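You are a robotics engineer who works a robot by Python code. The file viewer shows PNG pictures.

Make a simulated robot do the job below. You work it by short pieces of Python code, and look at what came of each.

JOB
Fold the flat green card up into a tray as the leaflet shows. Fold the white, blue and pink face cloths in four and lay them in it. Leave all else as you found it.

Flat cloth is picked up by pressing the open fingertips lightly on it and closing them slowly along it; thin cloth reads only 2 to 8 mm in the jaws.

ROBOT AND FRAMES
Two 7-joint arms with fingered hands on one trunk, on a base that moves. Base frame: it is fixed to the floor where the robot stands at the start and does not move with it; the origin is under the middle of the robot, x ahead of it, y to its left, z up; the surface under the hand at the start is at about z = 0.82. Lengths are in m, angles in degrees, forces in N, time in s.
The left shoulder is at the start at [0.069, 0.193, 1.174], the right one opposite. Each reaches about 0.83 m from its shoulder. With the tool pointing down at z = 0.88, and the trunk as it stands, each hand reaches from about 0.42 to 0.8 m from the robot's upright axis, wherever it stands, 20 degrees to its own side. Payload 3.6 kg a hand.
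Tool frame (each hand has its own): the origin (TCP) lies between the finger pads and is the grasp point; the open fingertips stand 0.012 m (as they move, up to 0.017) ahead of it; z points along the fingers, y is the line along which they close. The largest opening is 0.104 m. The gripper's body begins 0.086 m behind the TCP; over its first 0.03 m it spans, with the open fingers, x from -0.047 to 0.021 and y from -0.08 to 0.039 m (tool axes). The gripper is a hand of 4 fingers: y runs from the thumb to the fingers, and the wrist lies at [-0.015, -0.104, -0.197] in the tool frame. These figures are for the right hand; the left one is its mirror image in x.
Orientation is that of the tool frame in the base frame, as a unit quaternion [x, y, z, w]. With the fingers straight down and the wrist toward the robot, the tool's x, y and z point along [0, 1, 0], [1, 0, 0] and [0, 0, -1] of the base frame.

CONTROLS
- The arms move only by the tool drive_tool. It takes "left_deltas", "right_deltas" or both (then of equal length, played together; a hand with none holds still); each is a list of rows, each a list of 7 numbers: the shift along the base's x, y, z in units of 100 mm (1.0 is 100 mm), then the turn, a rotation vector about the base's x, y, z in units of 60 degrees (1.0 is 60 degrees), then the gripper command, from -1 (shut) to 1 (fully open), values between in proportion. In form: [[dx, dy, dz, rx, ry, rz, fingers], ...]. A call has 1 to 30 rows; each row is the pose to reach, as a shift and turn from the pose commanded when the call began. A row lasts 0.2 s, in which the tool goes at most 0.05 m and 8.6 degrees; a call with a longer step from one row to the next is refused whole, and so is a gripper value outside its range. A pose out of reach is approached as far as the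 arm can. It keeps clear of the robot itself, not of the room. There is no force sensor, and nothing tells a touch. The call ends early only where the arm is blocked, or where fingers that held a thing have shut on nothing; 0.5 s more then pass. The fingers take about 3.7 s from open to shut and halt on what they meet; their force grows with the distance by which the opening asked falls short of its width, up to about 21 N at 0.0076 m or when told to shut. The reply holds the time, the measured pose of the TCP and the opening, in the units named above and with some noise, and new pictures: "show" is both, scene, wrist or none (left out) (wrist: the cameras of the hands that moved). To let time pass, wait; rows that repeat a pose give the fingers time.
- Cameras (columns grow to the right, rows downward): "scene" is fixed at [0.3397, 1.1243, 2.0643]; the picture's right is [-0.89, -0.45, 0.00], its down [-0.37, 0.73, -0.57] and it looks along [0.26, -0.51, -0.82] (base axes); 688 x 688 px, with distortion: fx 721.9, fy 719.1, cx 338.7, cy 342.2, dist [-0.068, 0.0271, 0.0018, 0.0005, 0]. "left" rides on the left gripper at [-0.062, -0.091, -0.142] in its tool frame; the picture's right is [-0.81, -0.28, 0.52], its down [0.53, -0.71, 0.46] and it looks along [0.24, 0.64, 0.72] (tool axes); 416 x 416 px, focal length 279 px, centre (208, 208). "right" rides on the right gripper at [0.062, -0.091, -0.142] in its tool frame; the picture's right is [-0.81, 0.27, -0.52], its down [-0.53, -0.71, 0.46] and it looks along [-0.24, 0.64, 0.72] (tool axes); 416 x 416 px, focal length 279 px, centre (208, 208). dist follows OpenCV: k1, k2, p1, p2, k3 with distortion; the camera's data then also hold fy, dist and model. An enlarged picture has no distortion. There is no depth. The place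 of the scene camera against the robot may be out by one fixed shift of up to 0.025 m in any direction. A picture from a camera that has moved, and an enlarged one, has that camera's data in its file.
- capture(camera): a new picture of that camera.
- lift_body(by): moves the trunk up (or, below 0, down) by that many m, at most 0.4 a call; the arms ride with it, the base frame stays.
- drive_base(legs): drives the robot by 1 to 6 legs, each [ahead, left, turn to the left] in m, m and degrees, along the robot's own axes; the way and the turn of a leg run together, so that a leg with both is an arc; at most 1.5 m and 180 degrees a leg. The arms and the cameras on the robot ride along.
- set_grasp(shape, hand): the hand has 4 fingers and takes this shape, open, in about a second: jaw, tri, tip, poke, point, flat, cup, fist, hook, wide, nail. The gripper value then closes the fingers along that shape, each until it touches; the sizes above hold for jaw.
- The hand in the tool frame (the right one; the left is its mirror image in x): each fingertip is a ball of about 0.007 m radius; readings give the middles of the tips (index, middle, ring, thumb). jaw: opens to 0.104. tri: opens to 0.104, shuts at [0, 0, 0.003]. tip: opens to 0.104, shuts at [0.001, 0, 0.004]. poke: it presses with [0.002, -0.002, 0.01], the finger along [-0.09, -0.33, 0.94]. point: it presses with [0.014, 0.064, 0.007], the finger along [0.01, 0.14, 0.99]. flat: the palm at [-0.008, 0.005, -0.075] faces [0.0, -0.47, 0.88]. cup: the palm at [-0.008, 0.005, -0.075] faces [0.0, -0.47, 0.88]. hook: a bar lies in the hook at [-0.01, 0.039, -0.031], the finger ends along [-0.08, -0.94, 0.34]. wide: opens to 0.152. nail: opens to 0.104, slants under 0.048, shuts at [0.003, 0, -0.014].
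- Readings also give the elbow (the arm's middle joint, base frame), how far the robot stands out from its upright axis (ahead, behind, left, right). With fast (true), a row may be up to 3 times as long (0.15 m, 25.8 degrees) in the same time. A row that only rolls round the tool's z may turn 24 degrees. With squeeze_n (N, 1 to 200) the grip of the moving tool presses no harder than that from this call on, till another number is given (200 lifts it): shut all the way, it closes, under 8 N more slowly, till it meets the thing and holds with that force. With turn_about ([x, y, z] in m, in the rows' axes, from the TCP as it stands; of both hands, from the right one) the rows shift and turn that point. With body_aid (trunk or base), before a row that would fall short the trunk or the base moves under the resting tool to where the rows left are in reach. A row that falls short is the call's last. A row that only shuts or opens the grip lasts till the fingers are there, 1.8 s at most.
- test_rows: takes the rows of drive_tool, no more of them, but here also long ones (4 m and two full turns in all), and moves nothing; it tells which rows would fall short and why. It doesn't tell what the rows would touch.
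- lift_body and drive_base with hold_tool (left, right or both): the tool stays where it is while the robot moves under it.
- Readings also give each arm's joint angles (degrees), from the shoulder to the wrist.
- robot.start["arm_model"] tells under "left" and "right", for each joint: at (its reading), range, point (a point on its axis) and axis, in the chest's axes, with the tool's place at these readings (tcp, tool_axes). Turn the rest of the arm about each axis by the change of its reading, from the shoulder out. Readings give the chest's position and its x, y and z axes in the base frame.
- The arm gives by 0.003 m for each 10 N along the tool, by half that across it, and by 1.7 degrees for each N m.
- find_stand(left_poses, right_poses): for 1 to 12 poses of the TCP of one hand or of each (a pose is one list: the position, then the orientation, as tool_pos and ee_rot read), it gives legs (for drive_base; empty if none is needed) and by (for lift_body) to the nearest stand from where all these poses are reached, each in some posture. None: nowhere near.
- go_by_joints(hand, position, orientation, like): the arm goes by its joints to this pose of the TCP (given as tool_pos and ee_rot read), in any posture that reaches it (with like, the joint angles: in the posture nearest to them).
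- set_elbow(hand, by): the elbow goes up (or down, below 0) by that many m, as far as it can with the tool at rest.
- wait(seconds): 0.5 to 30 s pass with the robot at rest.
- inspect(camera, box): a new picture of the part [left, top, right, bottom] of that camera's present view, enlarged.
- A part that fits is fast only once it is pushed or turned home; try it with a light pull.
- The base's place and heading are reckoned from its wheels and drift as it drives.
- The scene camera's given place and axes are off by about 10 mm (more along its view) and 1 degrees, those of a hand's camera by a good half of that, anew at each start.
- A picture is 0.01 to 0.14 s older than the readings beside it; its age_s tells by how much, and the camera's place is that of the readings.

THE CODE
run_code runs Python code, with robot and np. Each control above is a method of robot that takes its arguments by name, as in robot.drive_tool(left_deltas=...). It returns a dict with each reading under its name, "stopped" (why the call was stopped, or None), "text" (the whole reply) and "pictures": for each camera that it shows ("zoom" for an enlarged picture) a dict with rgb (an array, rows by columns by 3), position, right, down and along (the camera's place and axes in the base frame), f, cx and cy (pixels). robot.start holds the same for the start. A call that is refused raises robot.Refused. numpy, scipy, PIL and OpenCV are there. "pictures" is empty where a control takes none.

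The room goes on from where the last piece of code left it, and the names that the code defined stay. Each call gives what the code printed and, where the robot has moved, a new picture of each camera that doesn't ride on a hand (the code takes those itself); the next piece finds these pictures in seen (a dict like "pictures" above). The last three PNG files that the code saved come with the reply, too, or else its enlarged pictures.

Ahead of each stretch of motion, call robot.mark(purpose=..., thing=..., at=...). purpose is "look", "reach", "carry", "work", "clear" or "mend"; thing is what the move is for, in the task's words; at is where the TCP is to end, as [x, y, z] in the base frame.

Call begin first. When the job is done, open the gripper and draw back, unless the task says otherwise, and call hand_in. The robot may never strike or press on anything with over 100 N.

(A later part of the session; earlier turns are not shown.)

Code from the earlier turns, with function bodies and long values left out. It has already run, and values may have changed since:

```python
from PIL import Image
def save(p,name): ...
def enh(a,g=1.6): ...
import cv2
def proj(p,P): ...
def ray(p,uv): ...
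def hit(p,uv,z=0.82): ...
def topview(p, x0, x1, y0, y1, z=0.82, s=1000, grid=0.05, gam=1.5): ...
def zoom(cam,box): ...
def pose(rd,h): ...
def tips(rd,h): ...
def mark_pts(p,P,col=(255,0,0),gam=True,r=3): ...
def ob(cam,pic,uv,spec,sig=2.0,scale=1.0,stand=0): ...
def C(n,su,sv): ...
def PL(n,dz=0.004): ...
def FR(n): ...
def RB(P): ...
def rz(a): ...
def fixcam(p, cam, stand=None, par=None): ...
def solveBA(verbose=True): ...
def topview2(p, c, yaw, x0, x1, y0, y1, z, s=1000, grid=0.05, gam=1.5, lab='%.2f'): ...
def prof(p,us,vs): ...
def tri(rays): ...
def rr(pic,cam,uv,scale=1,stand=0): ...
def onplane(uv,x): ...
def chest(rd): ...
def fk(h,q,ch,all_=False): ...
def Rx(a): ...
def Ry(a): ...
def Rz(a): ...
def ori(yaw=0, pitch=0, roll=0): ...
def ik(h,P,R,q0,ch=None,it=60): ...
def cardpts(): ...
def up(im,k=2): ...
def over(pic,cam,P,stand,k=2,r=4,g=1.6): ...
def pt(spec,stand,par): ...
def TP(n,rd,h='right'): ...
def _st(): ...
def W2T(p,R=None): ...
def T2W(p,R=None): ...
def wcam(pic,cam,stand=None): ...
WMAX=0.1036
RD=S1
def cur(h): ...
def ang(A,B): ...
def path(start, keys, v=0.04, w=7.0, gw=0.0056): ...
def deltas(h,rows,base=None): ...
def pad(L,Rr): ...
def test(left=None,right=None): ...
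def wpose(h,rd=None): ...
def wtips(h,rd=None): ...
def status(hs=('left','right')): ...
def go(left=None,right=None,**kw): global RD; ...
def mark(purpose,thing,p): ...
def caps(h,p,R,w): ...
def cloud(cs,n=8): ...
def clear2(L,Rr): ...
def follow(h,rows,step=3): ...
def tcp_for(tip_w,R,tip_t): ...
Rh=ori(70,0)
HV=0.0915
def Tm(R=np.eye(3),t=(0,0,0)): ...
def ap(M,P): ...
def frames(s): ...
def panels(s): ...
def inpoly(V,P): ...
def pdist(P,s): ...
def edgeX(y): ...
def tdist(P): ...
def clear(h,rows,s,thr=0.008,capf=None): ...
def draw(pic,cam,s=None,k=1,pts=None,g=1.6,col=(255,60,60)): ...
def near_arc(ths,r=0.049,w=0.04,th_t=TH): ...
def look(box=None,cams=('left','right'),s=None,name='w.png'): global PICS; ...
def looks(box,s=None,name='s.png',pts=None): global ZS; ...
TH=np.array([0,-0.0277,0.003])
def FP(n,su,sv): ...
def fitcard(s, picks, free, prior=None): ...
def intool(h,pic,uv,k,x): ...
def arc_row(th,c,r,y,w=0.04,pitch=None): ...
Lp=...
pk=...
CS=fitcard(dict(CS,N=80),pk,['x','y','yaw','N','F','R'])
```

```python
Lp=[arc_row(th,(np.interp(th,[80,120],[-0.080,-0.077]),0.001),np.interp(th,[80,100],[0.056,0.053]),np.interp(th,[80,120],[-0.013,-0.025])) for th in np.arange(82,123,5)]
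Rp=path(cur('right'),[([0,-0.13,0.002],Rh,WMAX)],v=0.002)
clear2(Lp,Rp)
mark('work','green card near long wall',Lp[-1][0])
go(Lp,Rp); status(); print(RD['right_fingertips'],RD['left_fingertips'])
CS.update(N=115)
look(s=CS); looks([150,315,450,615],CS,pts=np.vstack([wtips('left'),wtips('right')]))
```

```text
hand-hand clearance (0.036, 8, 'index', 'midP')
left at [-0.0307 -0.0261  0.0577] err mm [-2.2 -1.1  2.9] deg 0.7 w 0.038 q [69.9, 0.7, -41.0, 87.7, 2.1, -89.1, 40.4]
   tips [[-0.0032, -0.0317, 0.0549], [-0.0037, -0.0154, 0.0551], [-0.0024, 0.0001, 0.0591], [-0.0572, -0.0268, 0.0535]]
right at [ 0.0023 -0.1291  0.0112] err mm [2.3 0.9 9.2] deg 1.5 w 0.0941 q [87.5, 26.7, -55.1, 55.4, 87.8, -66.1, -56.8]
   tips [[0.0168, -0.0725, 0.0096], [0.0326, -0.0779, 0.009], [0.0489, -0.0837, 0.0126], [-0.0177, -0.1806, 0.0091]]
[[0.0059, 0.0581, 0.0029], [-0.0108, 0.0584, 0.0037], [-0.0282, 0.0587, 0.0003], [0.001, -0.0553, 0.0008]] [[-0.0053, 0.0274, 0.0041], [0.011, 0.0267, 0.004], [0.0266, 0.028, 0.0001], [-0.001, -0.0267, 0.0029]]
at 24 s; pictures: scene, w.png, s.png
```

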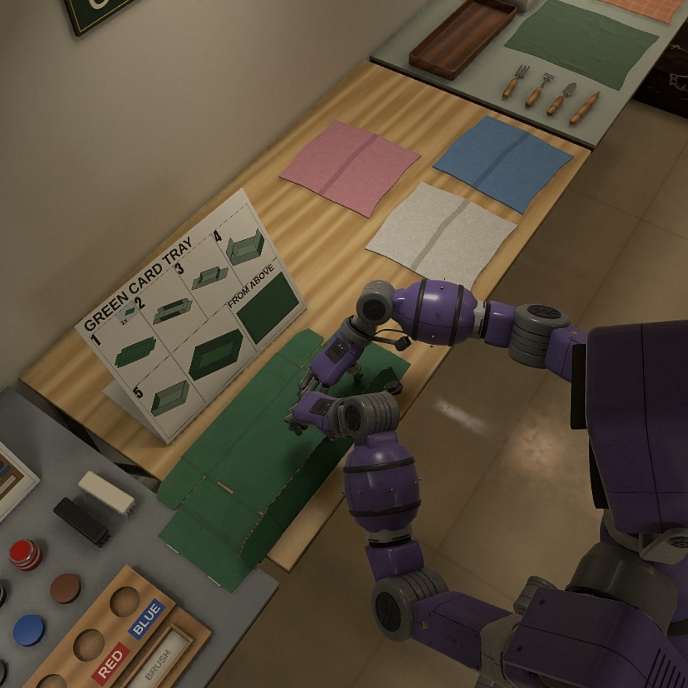

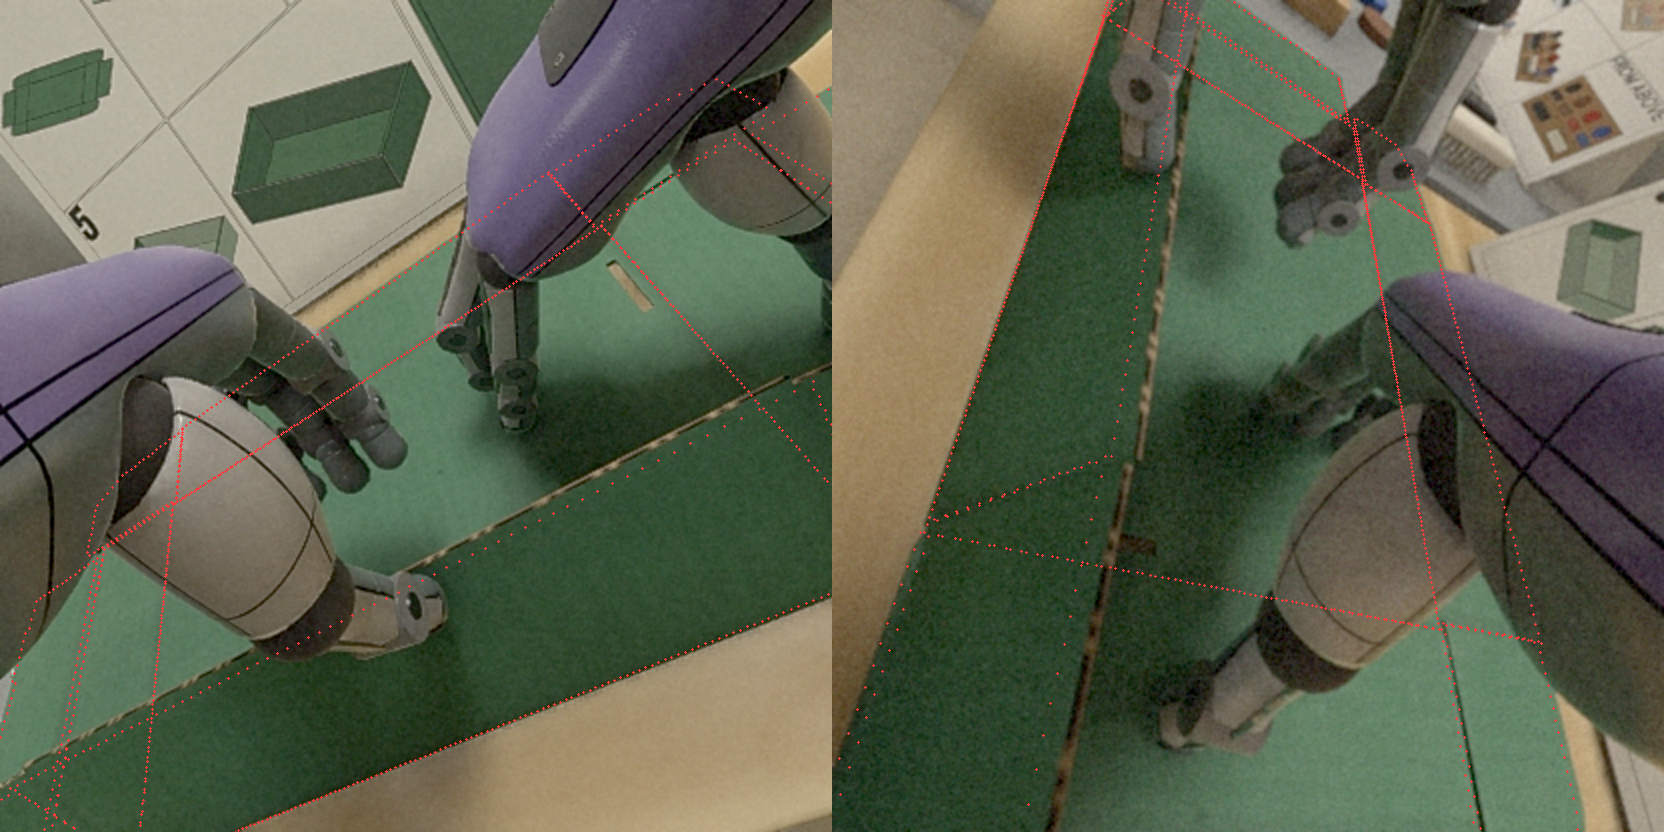

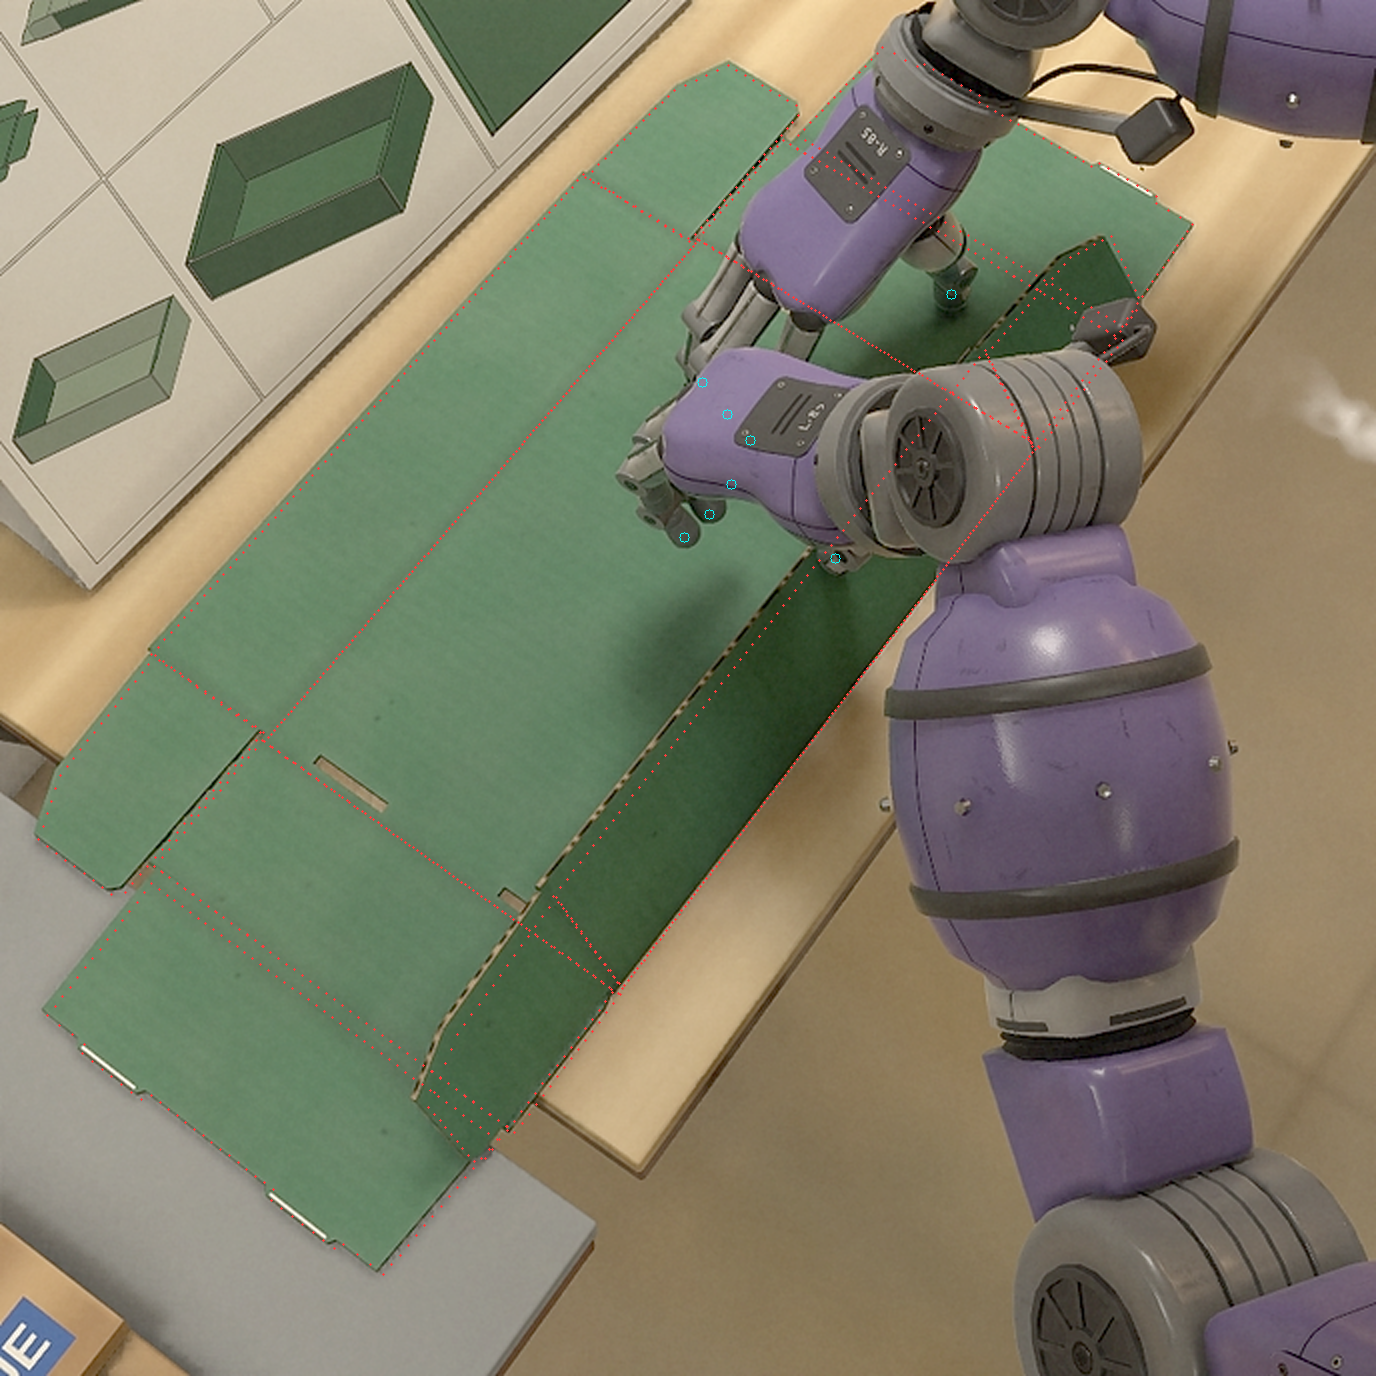

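```python
pk=[(ZS,'scene',2,[((148,650),'wall',1,1),((583,173),'wall',-1,1),((259,733),'slit',1,1),((42,1009),'inner',1,1),((376,1270),'inner',1,-1),((1193,224),'inner',-1,-1),((35,834),'ear2',1,1),((319,756),'s_io',1,1),((388,802),'s_ii',1,1),((727,61),'ear2',-1,1),((415,1098),'ear2',1,-1),((538,886),'wall',1,-1),((1102,237),'ear2',-1,-1)])]
CS=fitcard(CS,pk,['x','y','yaw','N'])
def cw(v,u,z=0.0,s=None):
    s=s or CS; return Rz(s['yaw'])@np.array([v,u,z])+[s['x'],s['y'],0]
Lp=path(cur('left'),[(cw(-HV,-0.005,0.046),ori(CS['yaw'],0),0.04)],v=0.01)
mark('work','green card near long wall',Lp[-1][0])
go(Lp); status(); print(RD['right_fingertips'],RD['left_fingertips'])
CS.update(N=90)
look(s=CS); looks([150,315,450,615],CS,pts=np.vstack([wtips('left'),wtips('right')]))
```

```text
{'x': (0.0132, 0.0002), 'y': (0.003, 0.0002), 'yaw': (-3.0, 0.0), 'N': (119.8, 0.6)}
res mm [0.4 0.6 0.8 0.3 0.1 0.5 0.3 0.6 0.7 1.3 0.5 0.8 1.1]
left at [-0.078   0.0021  0.0459] err mm [ 0.5 -0.8 -0.1] deg 0.1 w 0.0419 q [68.5, 12.1, -47.8, 100.7, 12.1, -93.0, 46.6]
   tips [[-0.0509, -0.0047, 0.0418], [-0.0507, 0.0116, 0.042], [-0.0486, 0.0271, 0.0459], [-0.1062, 0.0041, 0.0441]]
right at [ 0.0022 -0.1288  0.0111] err mm [2.2 1.2 9.1] deg 1.3 w 0.0941 q [87.5, 26.7, -55.2, 55.4, 87.7, -66.1, -56.5]
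   tips [[0.0167, -0.0722, 0.0093], [0.0325, -0.0776, 0.0087], [0.0489, -0.0834, 0.0123], [-0.0177, -0.1809, 0.0079]]
[[0.0059, 0.0581, 0.0029], [-0.0108, 0.0584, 0.0037], [-0.0282, 0.0587, 0.0003], [0.0008, -0.0558, 0.002]] [[-0.0053, 0.0274, 0.0041], [0.011, 0.0267, 0.004], [0.0266, 0.028, 0.0001], [0.0005, -0.0283, 0.0018]]
at 28 s; pictures: scene, w.png, s.png
```

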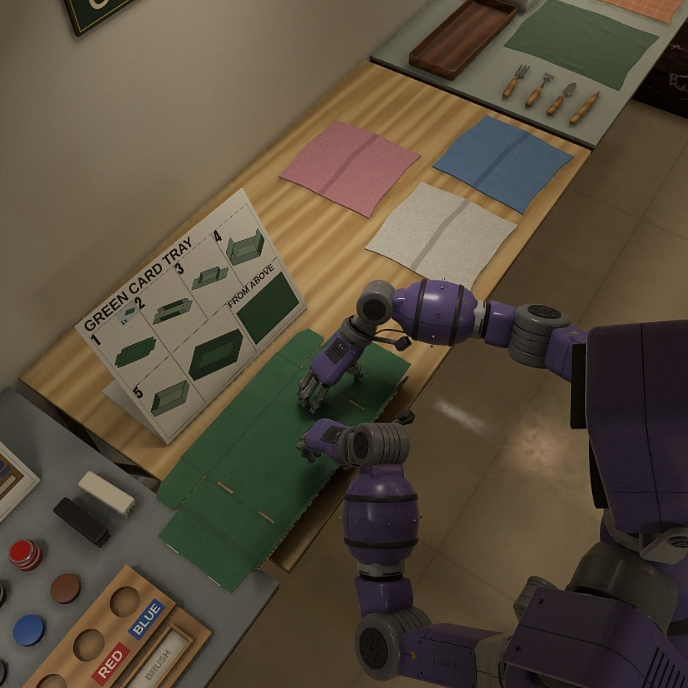

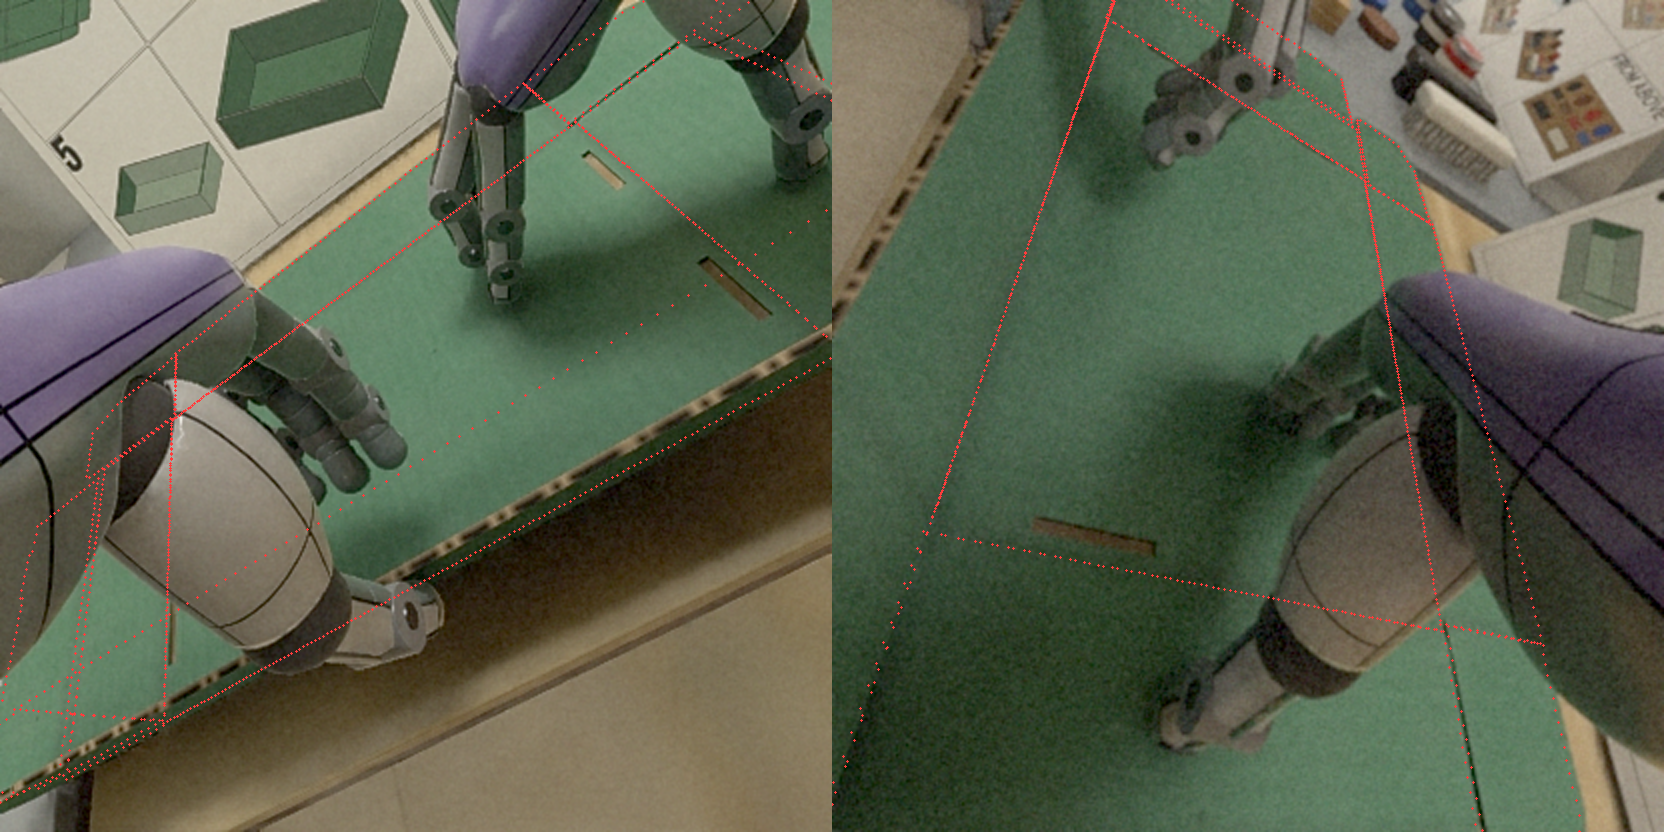

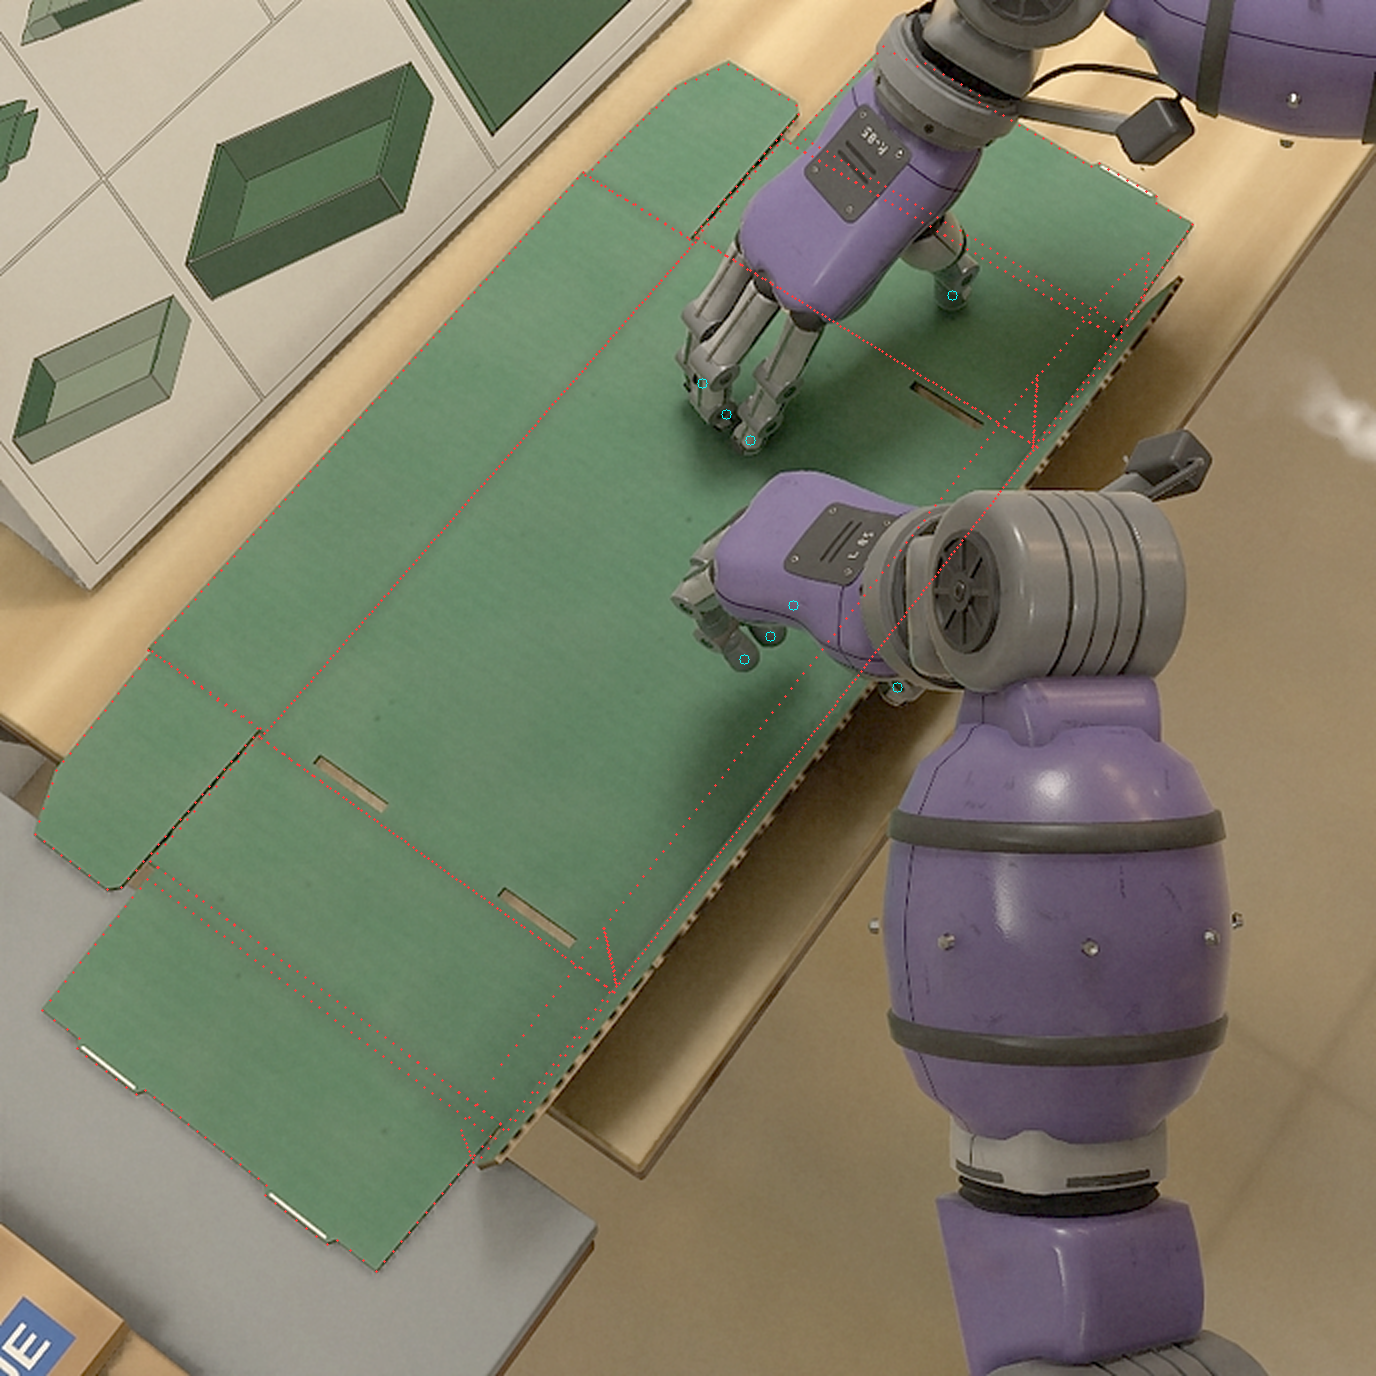

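```python
pk=[(ZS,'scene',2,[((495,1166),'ear2',1,-1),((1181,278),'ear2',-1,-1)])]
CS=fitcard(dict(CS,N=66),pk,['N'])
a=zoom('left',[140,250,260,370]); b=zoom('scene',[320,440,370,490])
Image.fromarray(np.hstack([draw(a,'left',CS,2,wtips('left')),cv2.resize(draw(b,'scene',CS,1,wtips('left')),(832,832))])).save('a.png')
print({k:v.round(4) for k,v in pdist(wtips('left')[3:],CS).items() if k=='N'})
```

```text
{'N': (67.5, 0.7)}
res mm [2.3 0.5]
{'N': array([0.0083])}
at 30 s; pictures: a.png
```

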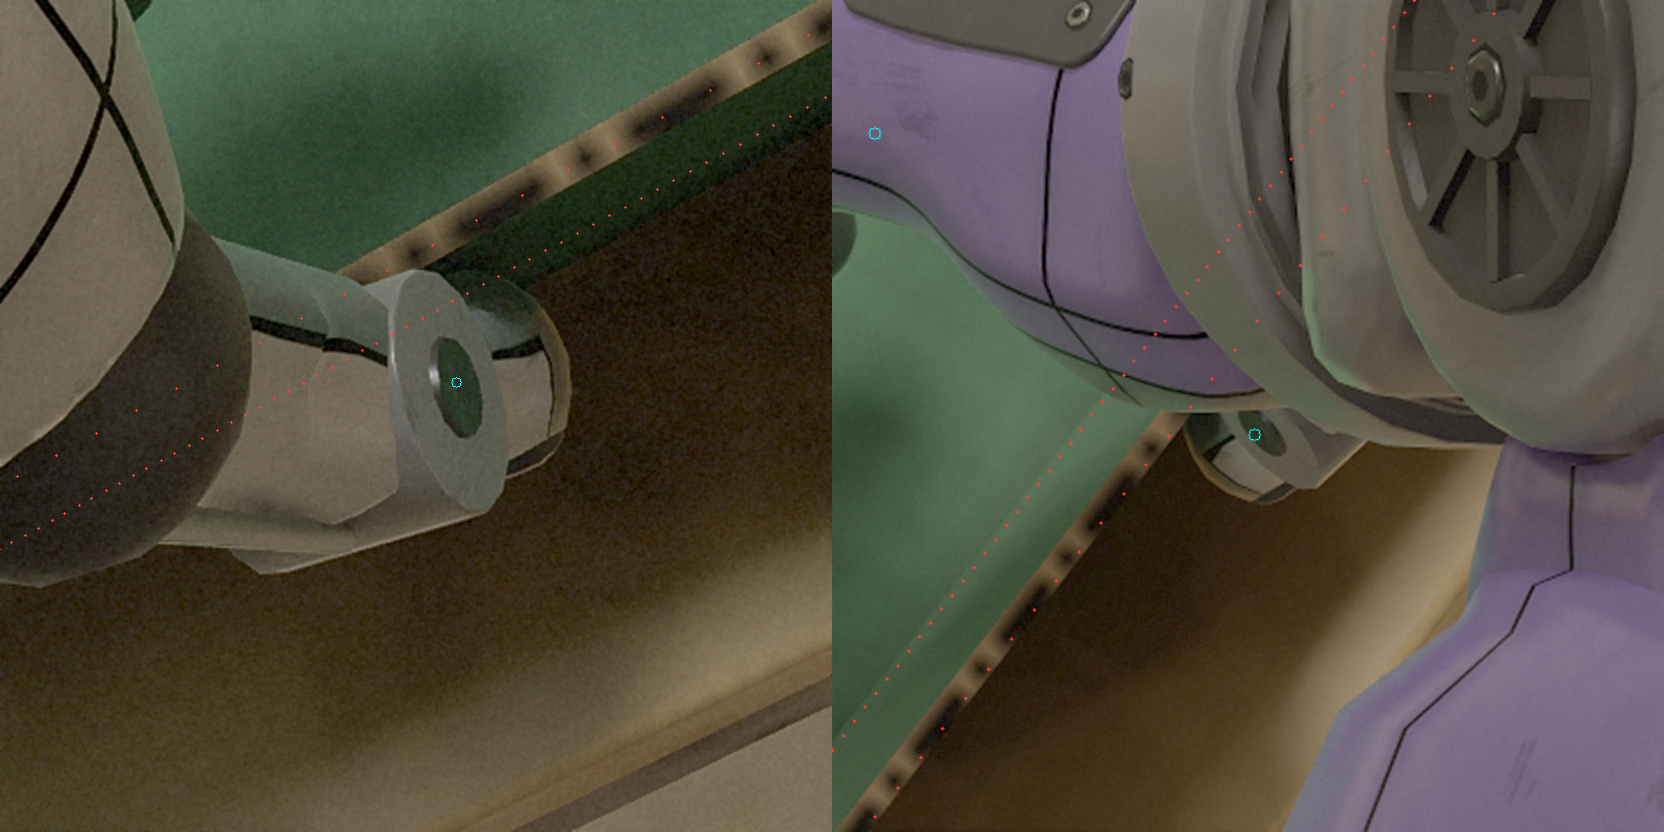

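```python
def nrow(th,r=0.052,u=-0.012,w=0.04,pitch=0):
    t=np.radians(th); R=ori(CS['yaw'],pitch)
    return (tcp_for(cw(-HV-r*np.cos(t)-0.0083*np.sin(t),u,0.0008+r*np.sin(t)-0.0083*np.cos(t)),R,TH),R,w)
home=cur('left')
Lp=[nrow(th,np.interp(th,[70,90],[0.05,0.052]),np.interp(th,[70,100],[-0.005,-0.016])) for th in np.arange(76,157,8)]
Lp[-1]=nrow(153,u=-0.016); clear2(Lp,None)
mark('work','green card near long wall',Lp[-1][0])
go(Lp); status(['left']); CS['N']=150
looks([150,315,450,615],CS,name='s1.png'); ZS1=ZS
back=[nrow(th,0.054,np.interp(th,[70,130],[-0.005,-0.016])) for th in (140,125,110,95)]
go(back+path(back[-1],[home],v=0.012)); status(['left']); CS['N']=90
look(s=CS); looks([150,315,450,615],CS)
```

```text
hand-hand clearance (0.038, 10, 'index', 'midP')
left at [-0.0106 -0.0125  0.0407] err mm [-1.8 -0.6  5.9] deg 0.4 w 0.0442 q [75.9, 5.5, -46.3, 79.9, 13.6, -83.1, 41.6]
   tips [[0.0164, -0.0193, 0.0364], [0.0166, -0.003, 0.0365], [0.0188, 0.0125, 0.0404], [-0.0442, -0.0112, 0.0382]]
left at [-0.0785  0.0018  0.0459] err mm [ 0.  -1.  -0.1] deg 0.1 w 0.0399 q [68.5, 12.1, -47.6, 100.9, 11.9, -93.2, 46.5]
   tips [[-0.0514, -0.0049, 0.0418], [-0.0512, 0.0114, 0.042], [-0.0491, 0.0269, 0.0459], [-0.1068, 0.0035, 0.0432]]
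at 37 s; pictures: scene, s1.png, w.png, s.png
```

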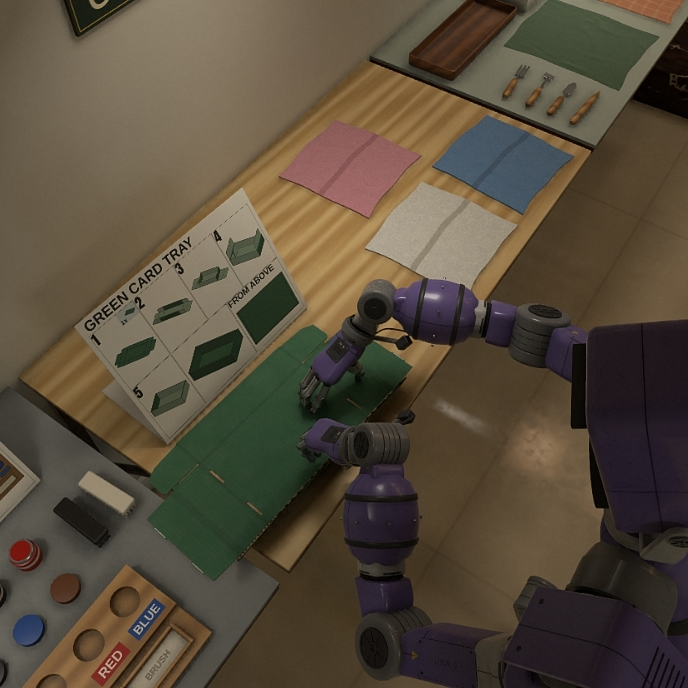

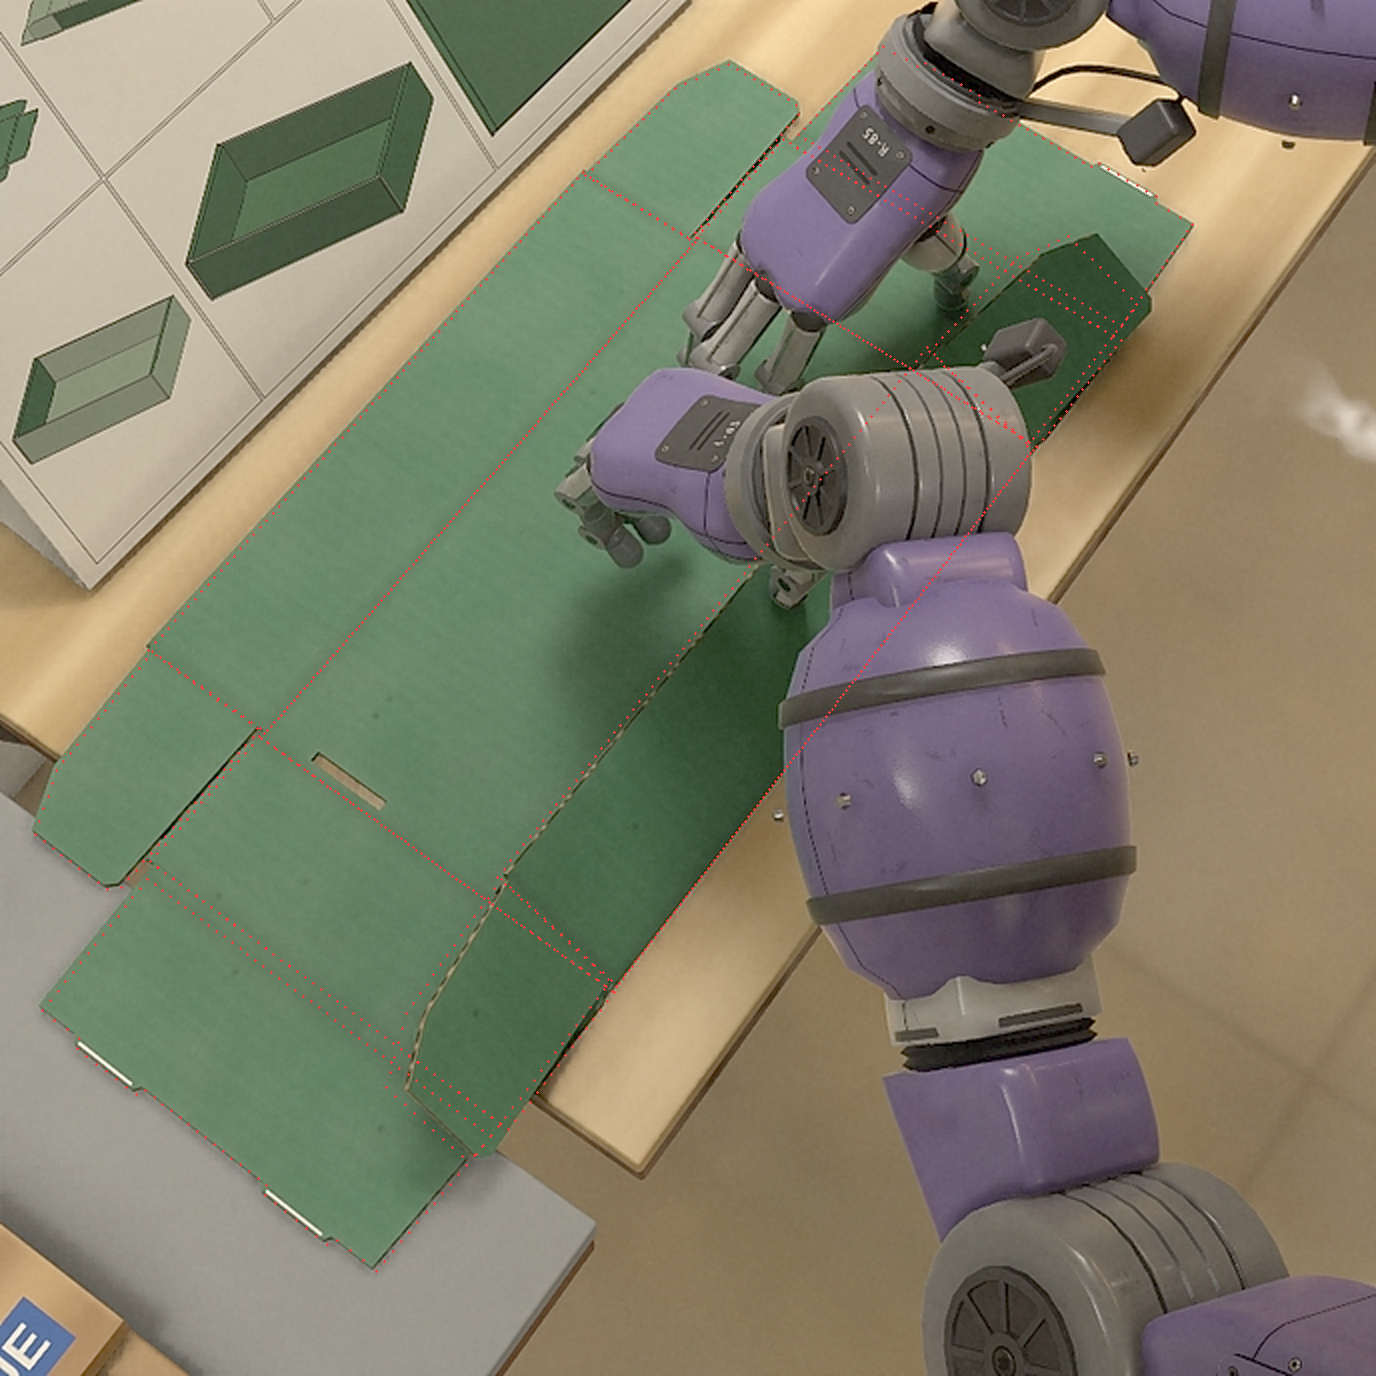

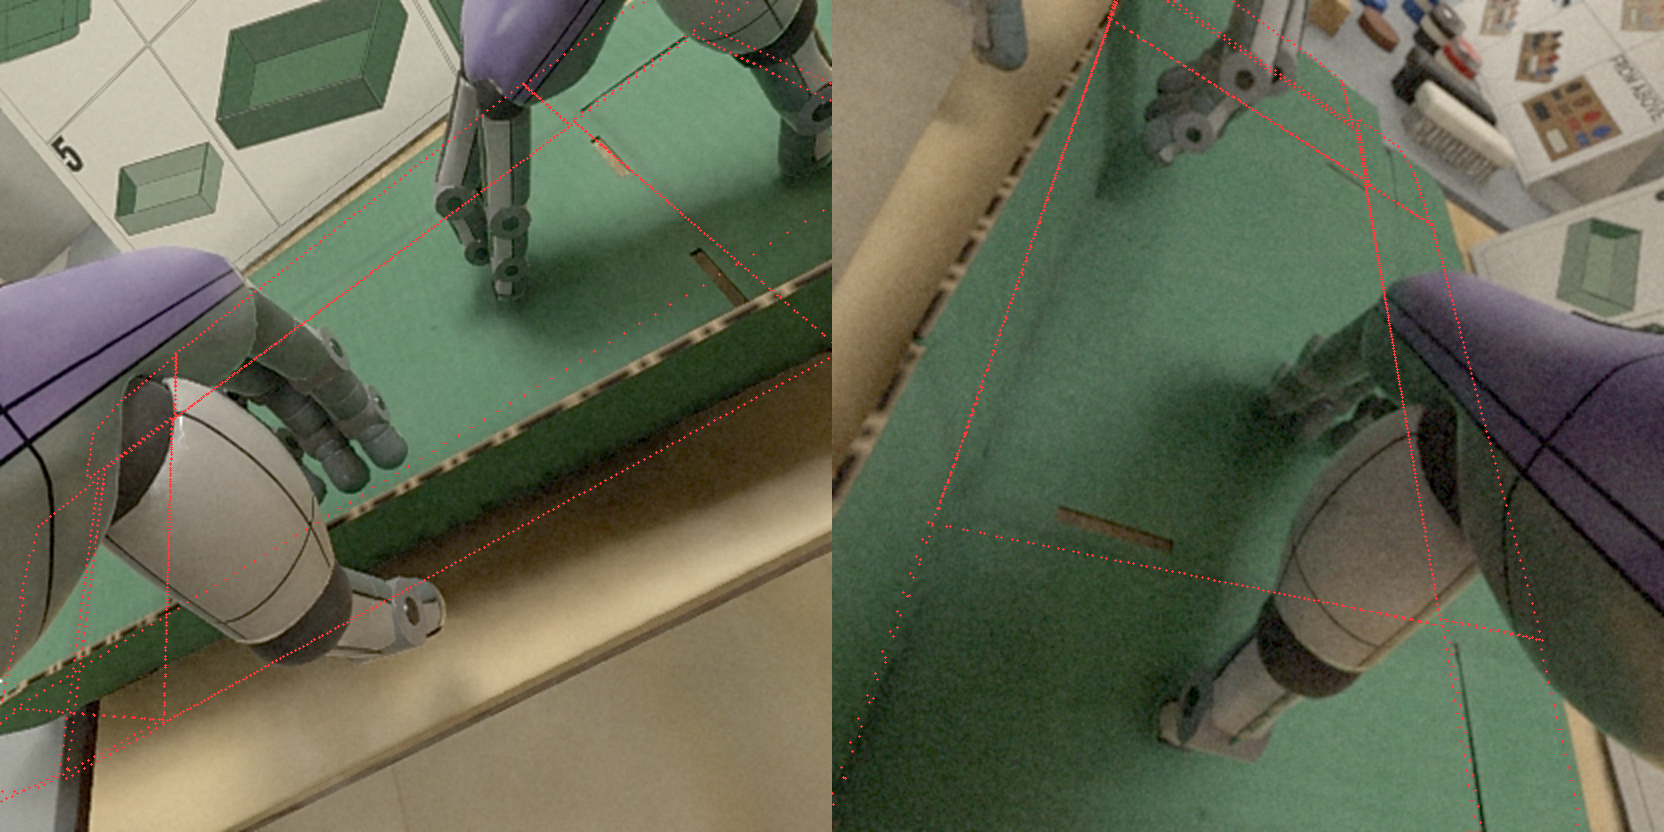

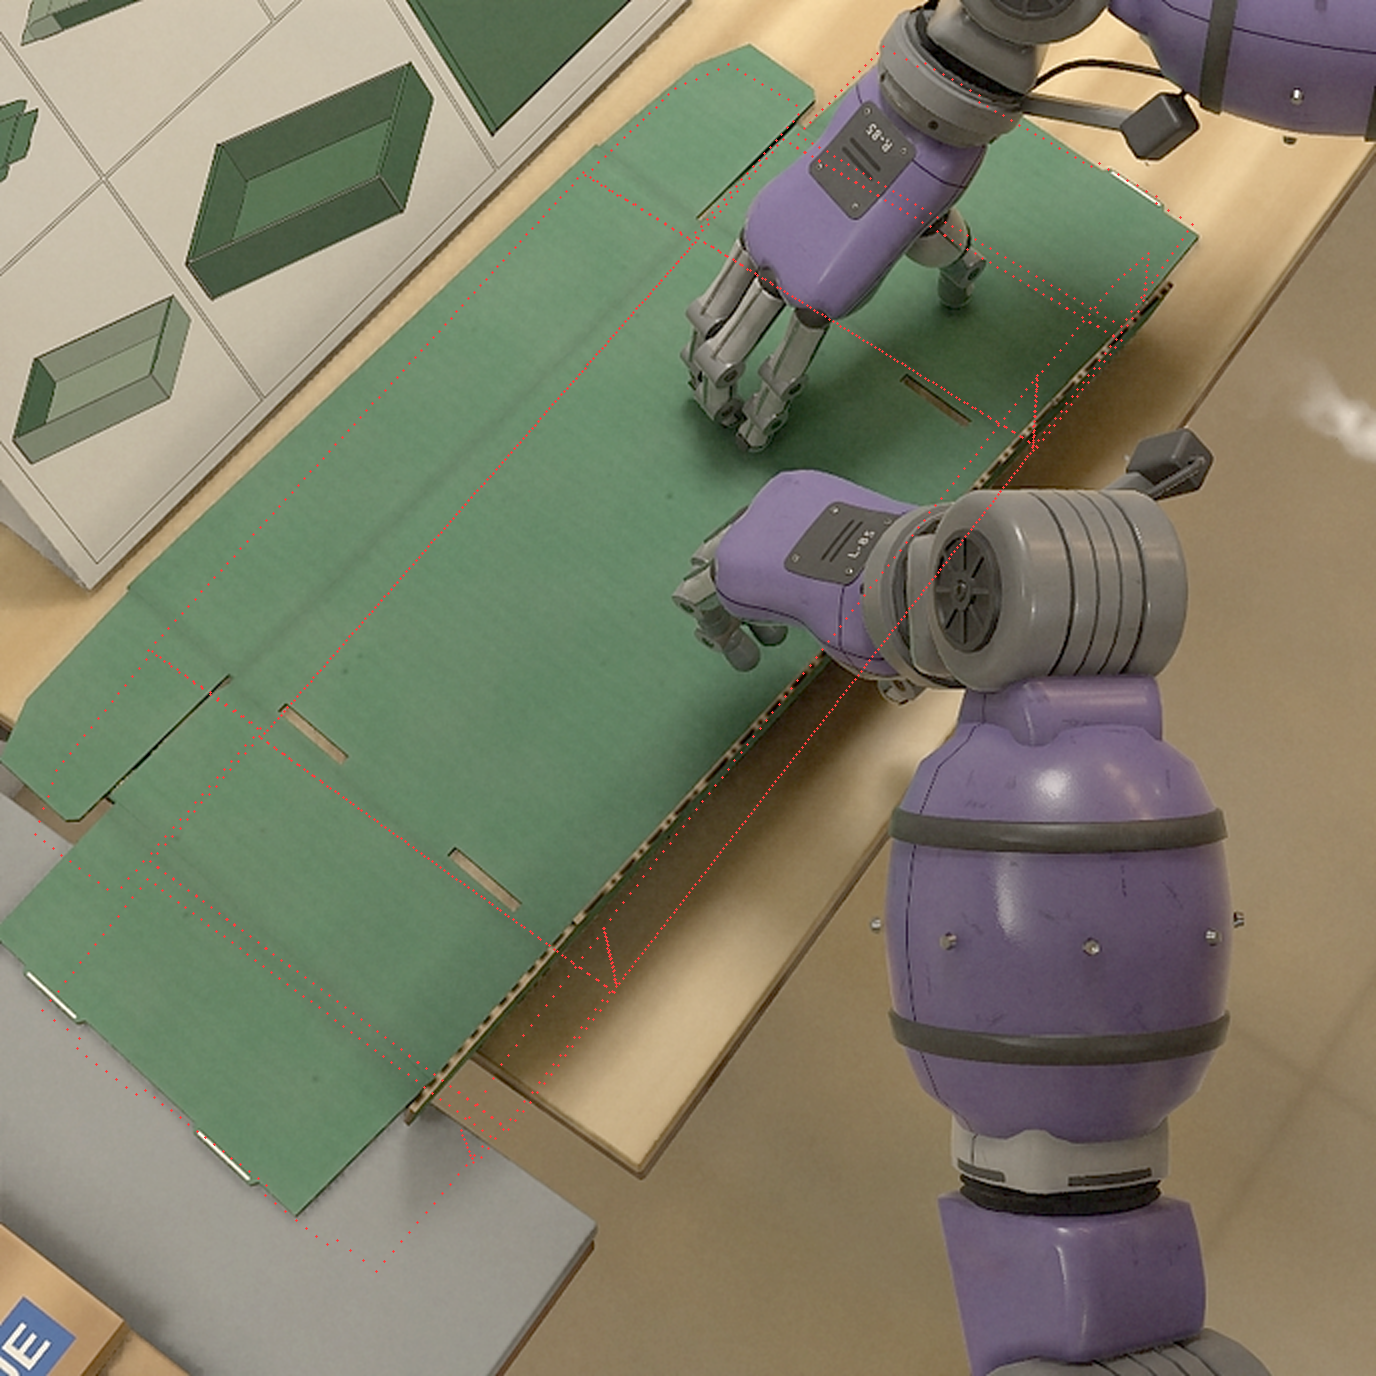

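```python
pk=[(ZS,'scene',2,[((127,587),'wall',1,1),((596,145),'wall',-1,1),((230,678),'slit',1,1),((297,1215),'inner',1,-1),((1198,237),'inner',-1,-1),((285,704),'s_io',1,1),((349,756),'s_ii',1,1),((455,848),'s_ii',1,-1),((522,903),'s_io',1,-1),((749,44),'ear2',-1,1),((410,1113),'ear2',1,-1),((1171,285),'ear2',-1,-1),((906,374),'s_oi',-1,-1)])]
CS=fitcard(dict(CS,N=75),pk,['x','y','yaw','N'])
look(s=CS); looks([130,300,450,620],CS); status()
```

```text
{'x': (0.0286, 0.0002), 'y': (-0.0011, 0.0002), 'yaw': (-7.4, 0.1), 'N': (71.7, 0.8)}
res mm [0.4 0.2 0.5 0.8 0.2 0.2 0.6 0.4 0.5 1.6 1.5 0.9 0.2]
left at [-0.0785  0.0018  0.0459] err mm [ 0.  -1.  -0.1] deg 0.1 w 0.0399 q [68.5, 12.1, -47.6, 100.9, 11.9, -93.2, 46.5]
   tips [[-0.0514, -0.0049, 0.0418], [-0.0512, 0.0114, 0.042], [-0.0491, 0.0269, 0.0459], [-0.1068, 0.0035, 0.0432]]
right at [ 0.0018 -0.1312  0.0113] err mm [ 1.8 -1.2  9.3] deg 1.5 w 0.0921 q [87.5, 27.0, -55.0, 55.5, 87.9, -66.2, -56.8]
   tips [[0.0162, -0.0745, 0.0097], [0.0323, -0.0803, 0.0088], [0.0484, -0.0857, 0.0127], [-0.0184, -0.1831, 0.009]]
at 40 s; pictures: w.png, s.png
```

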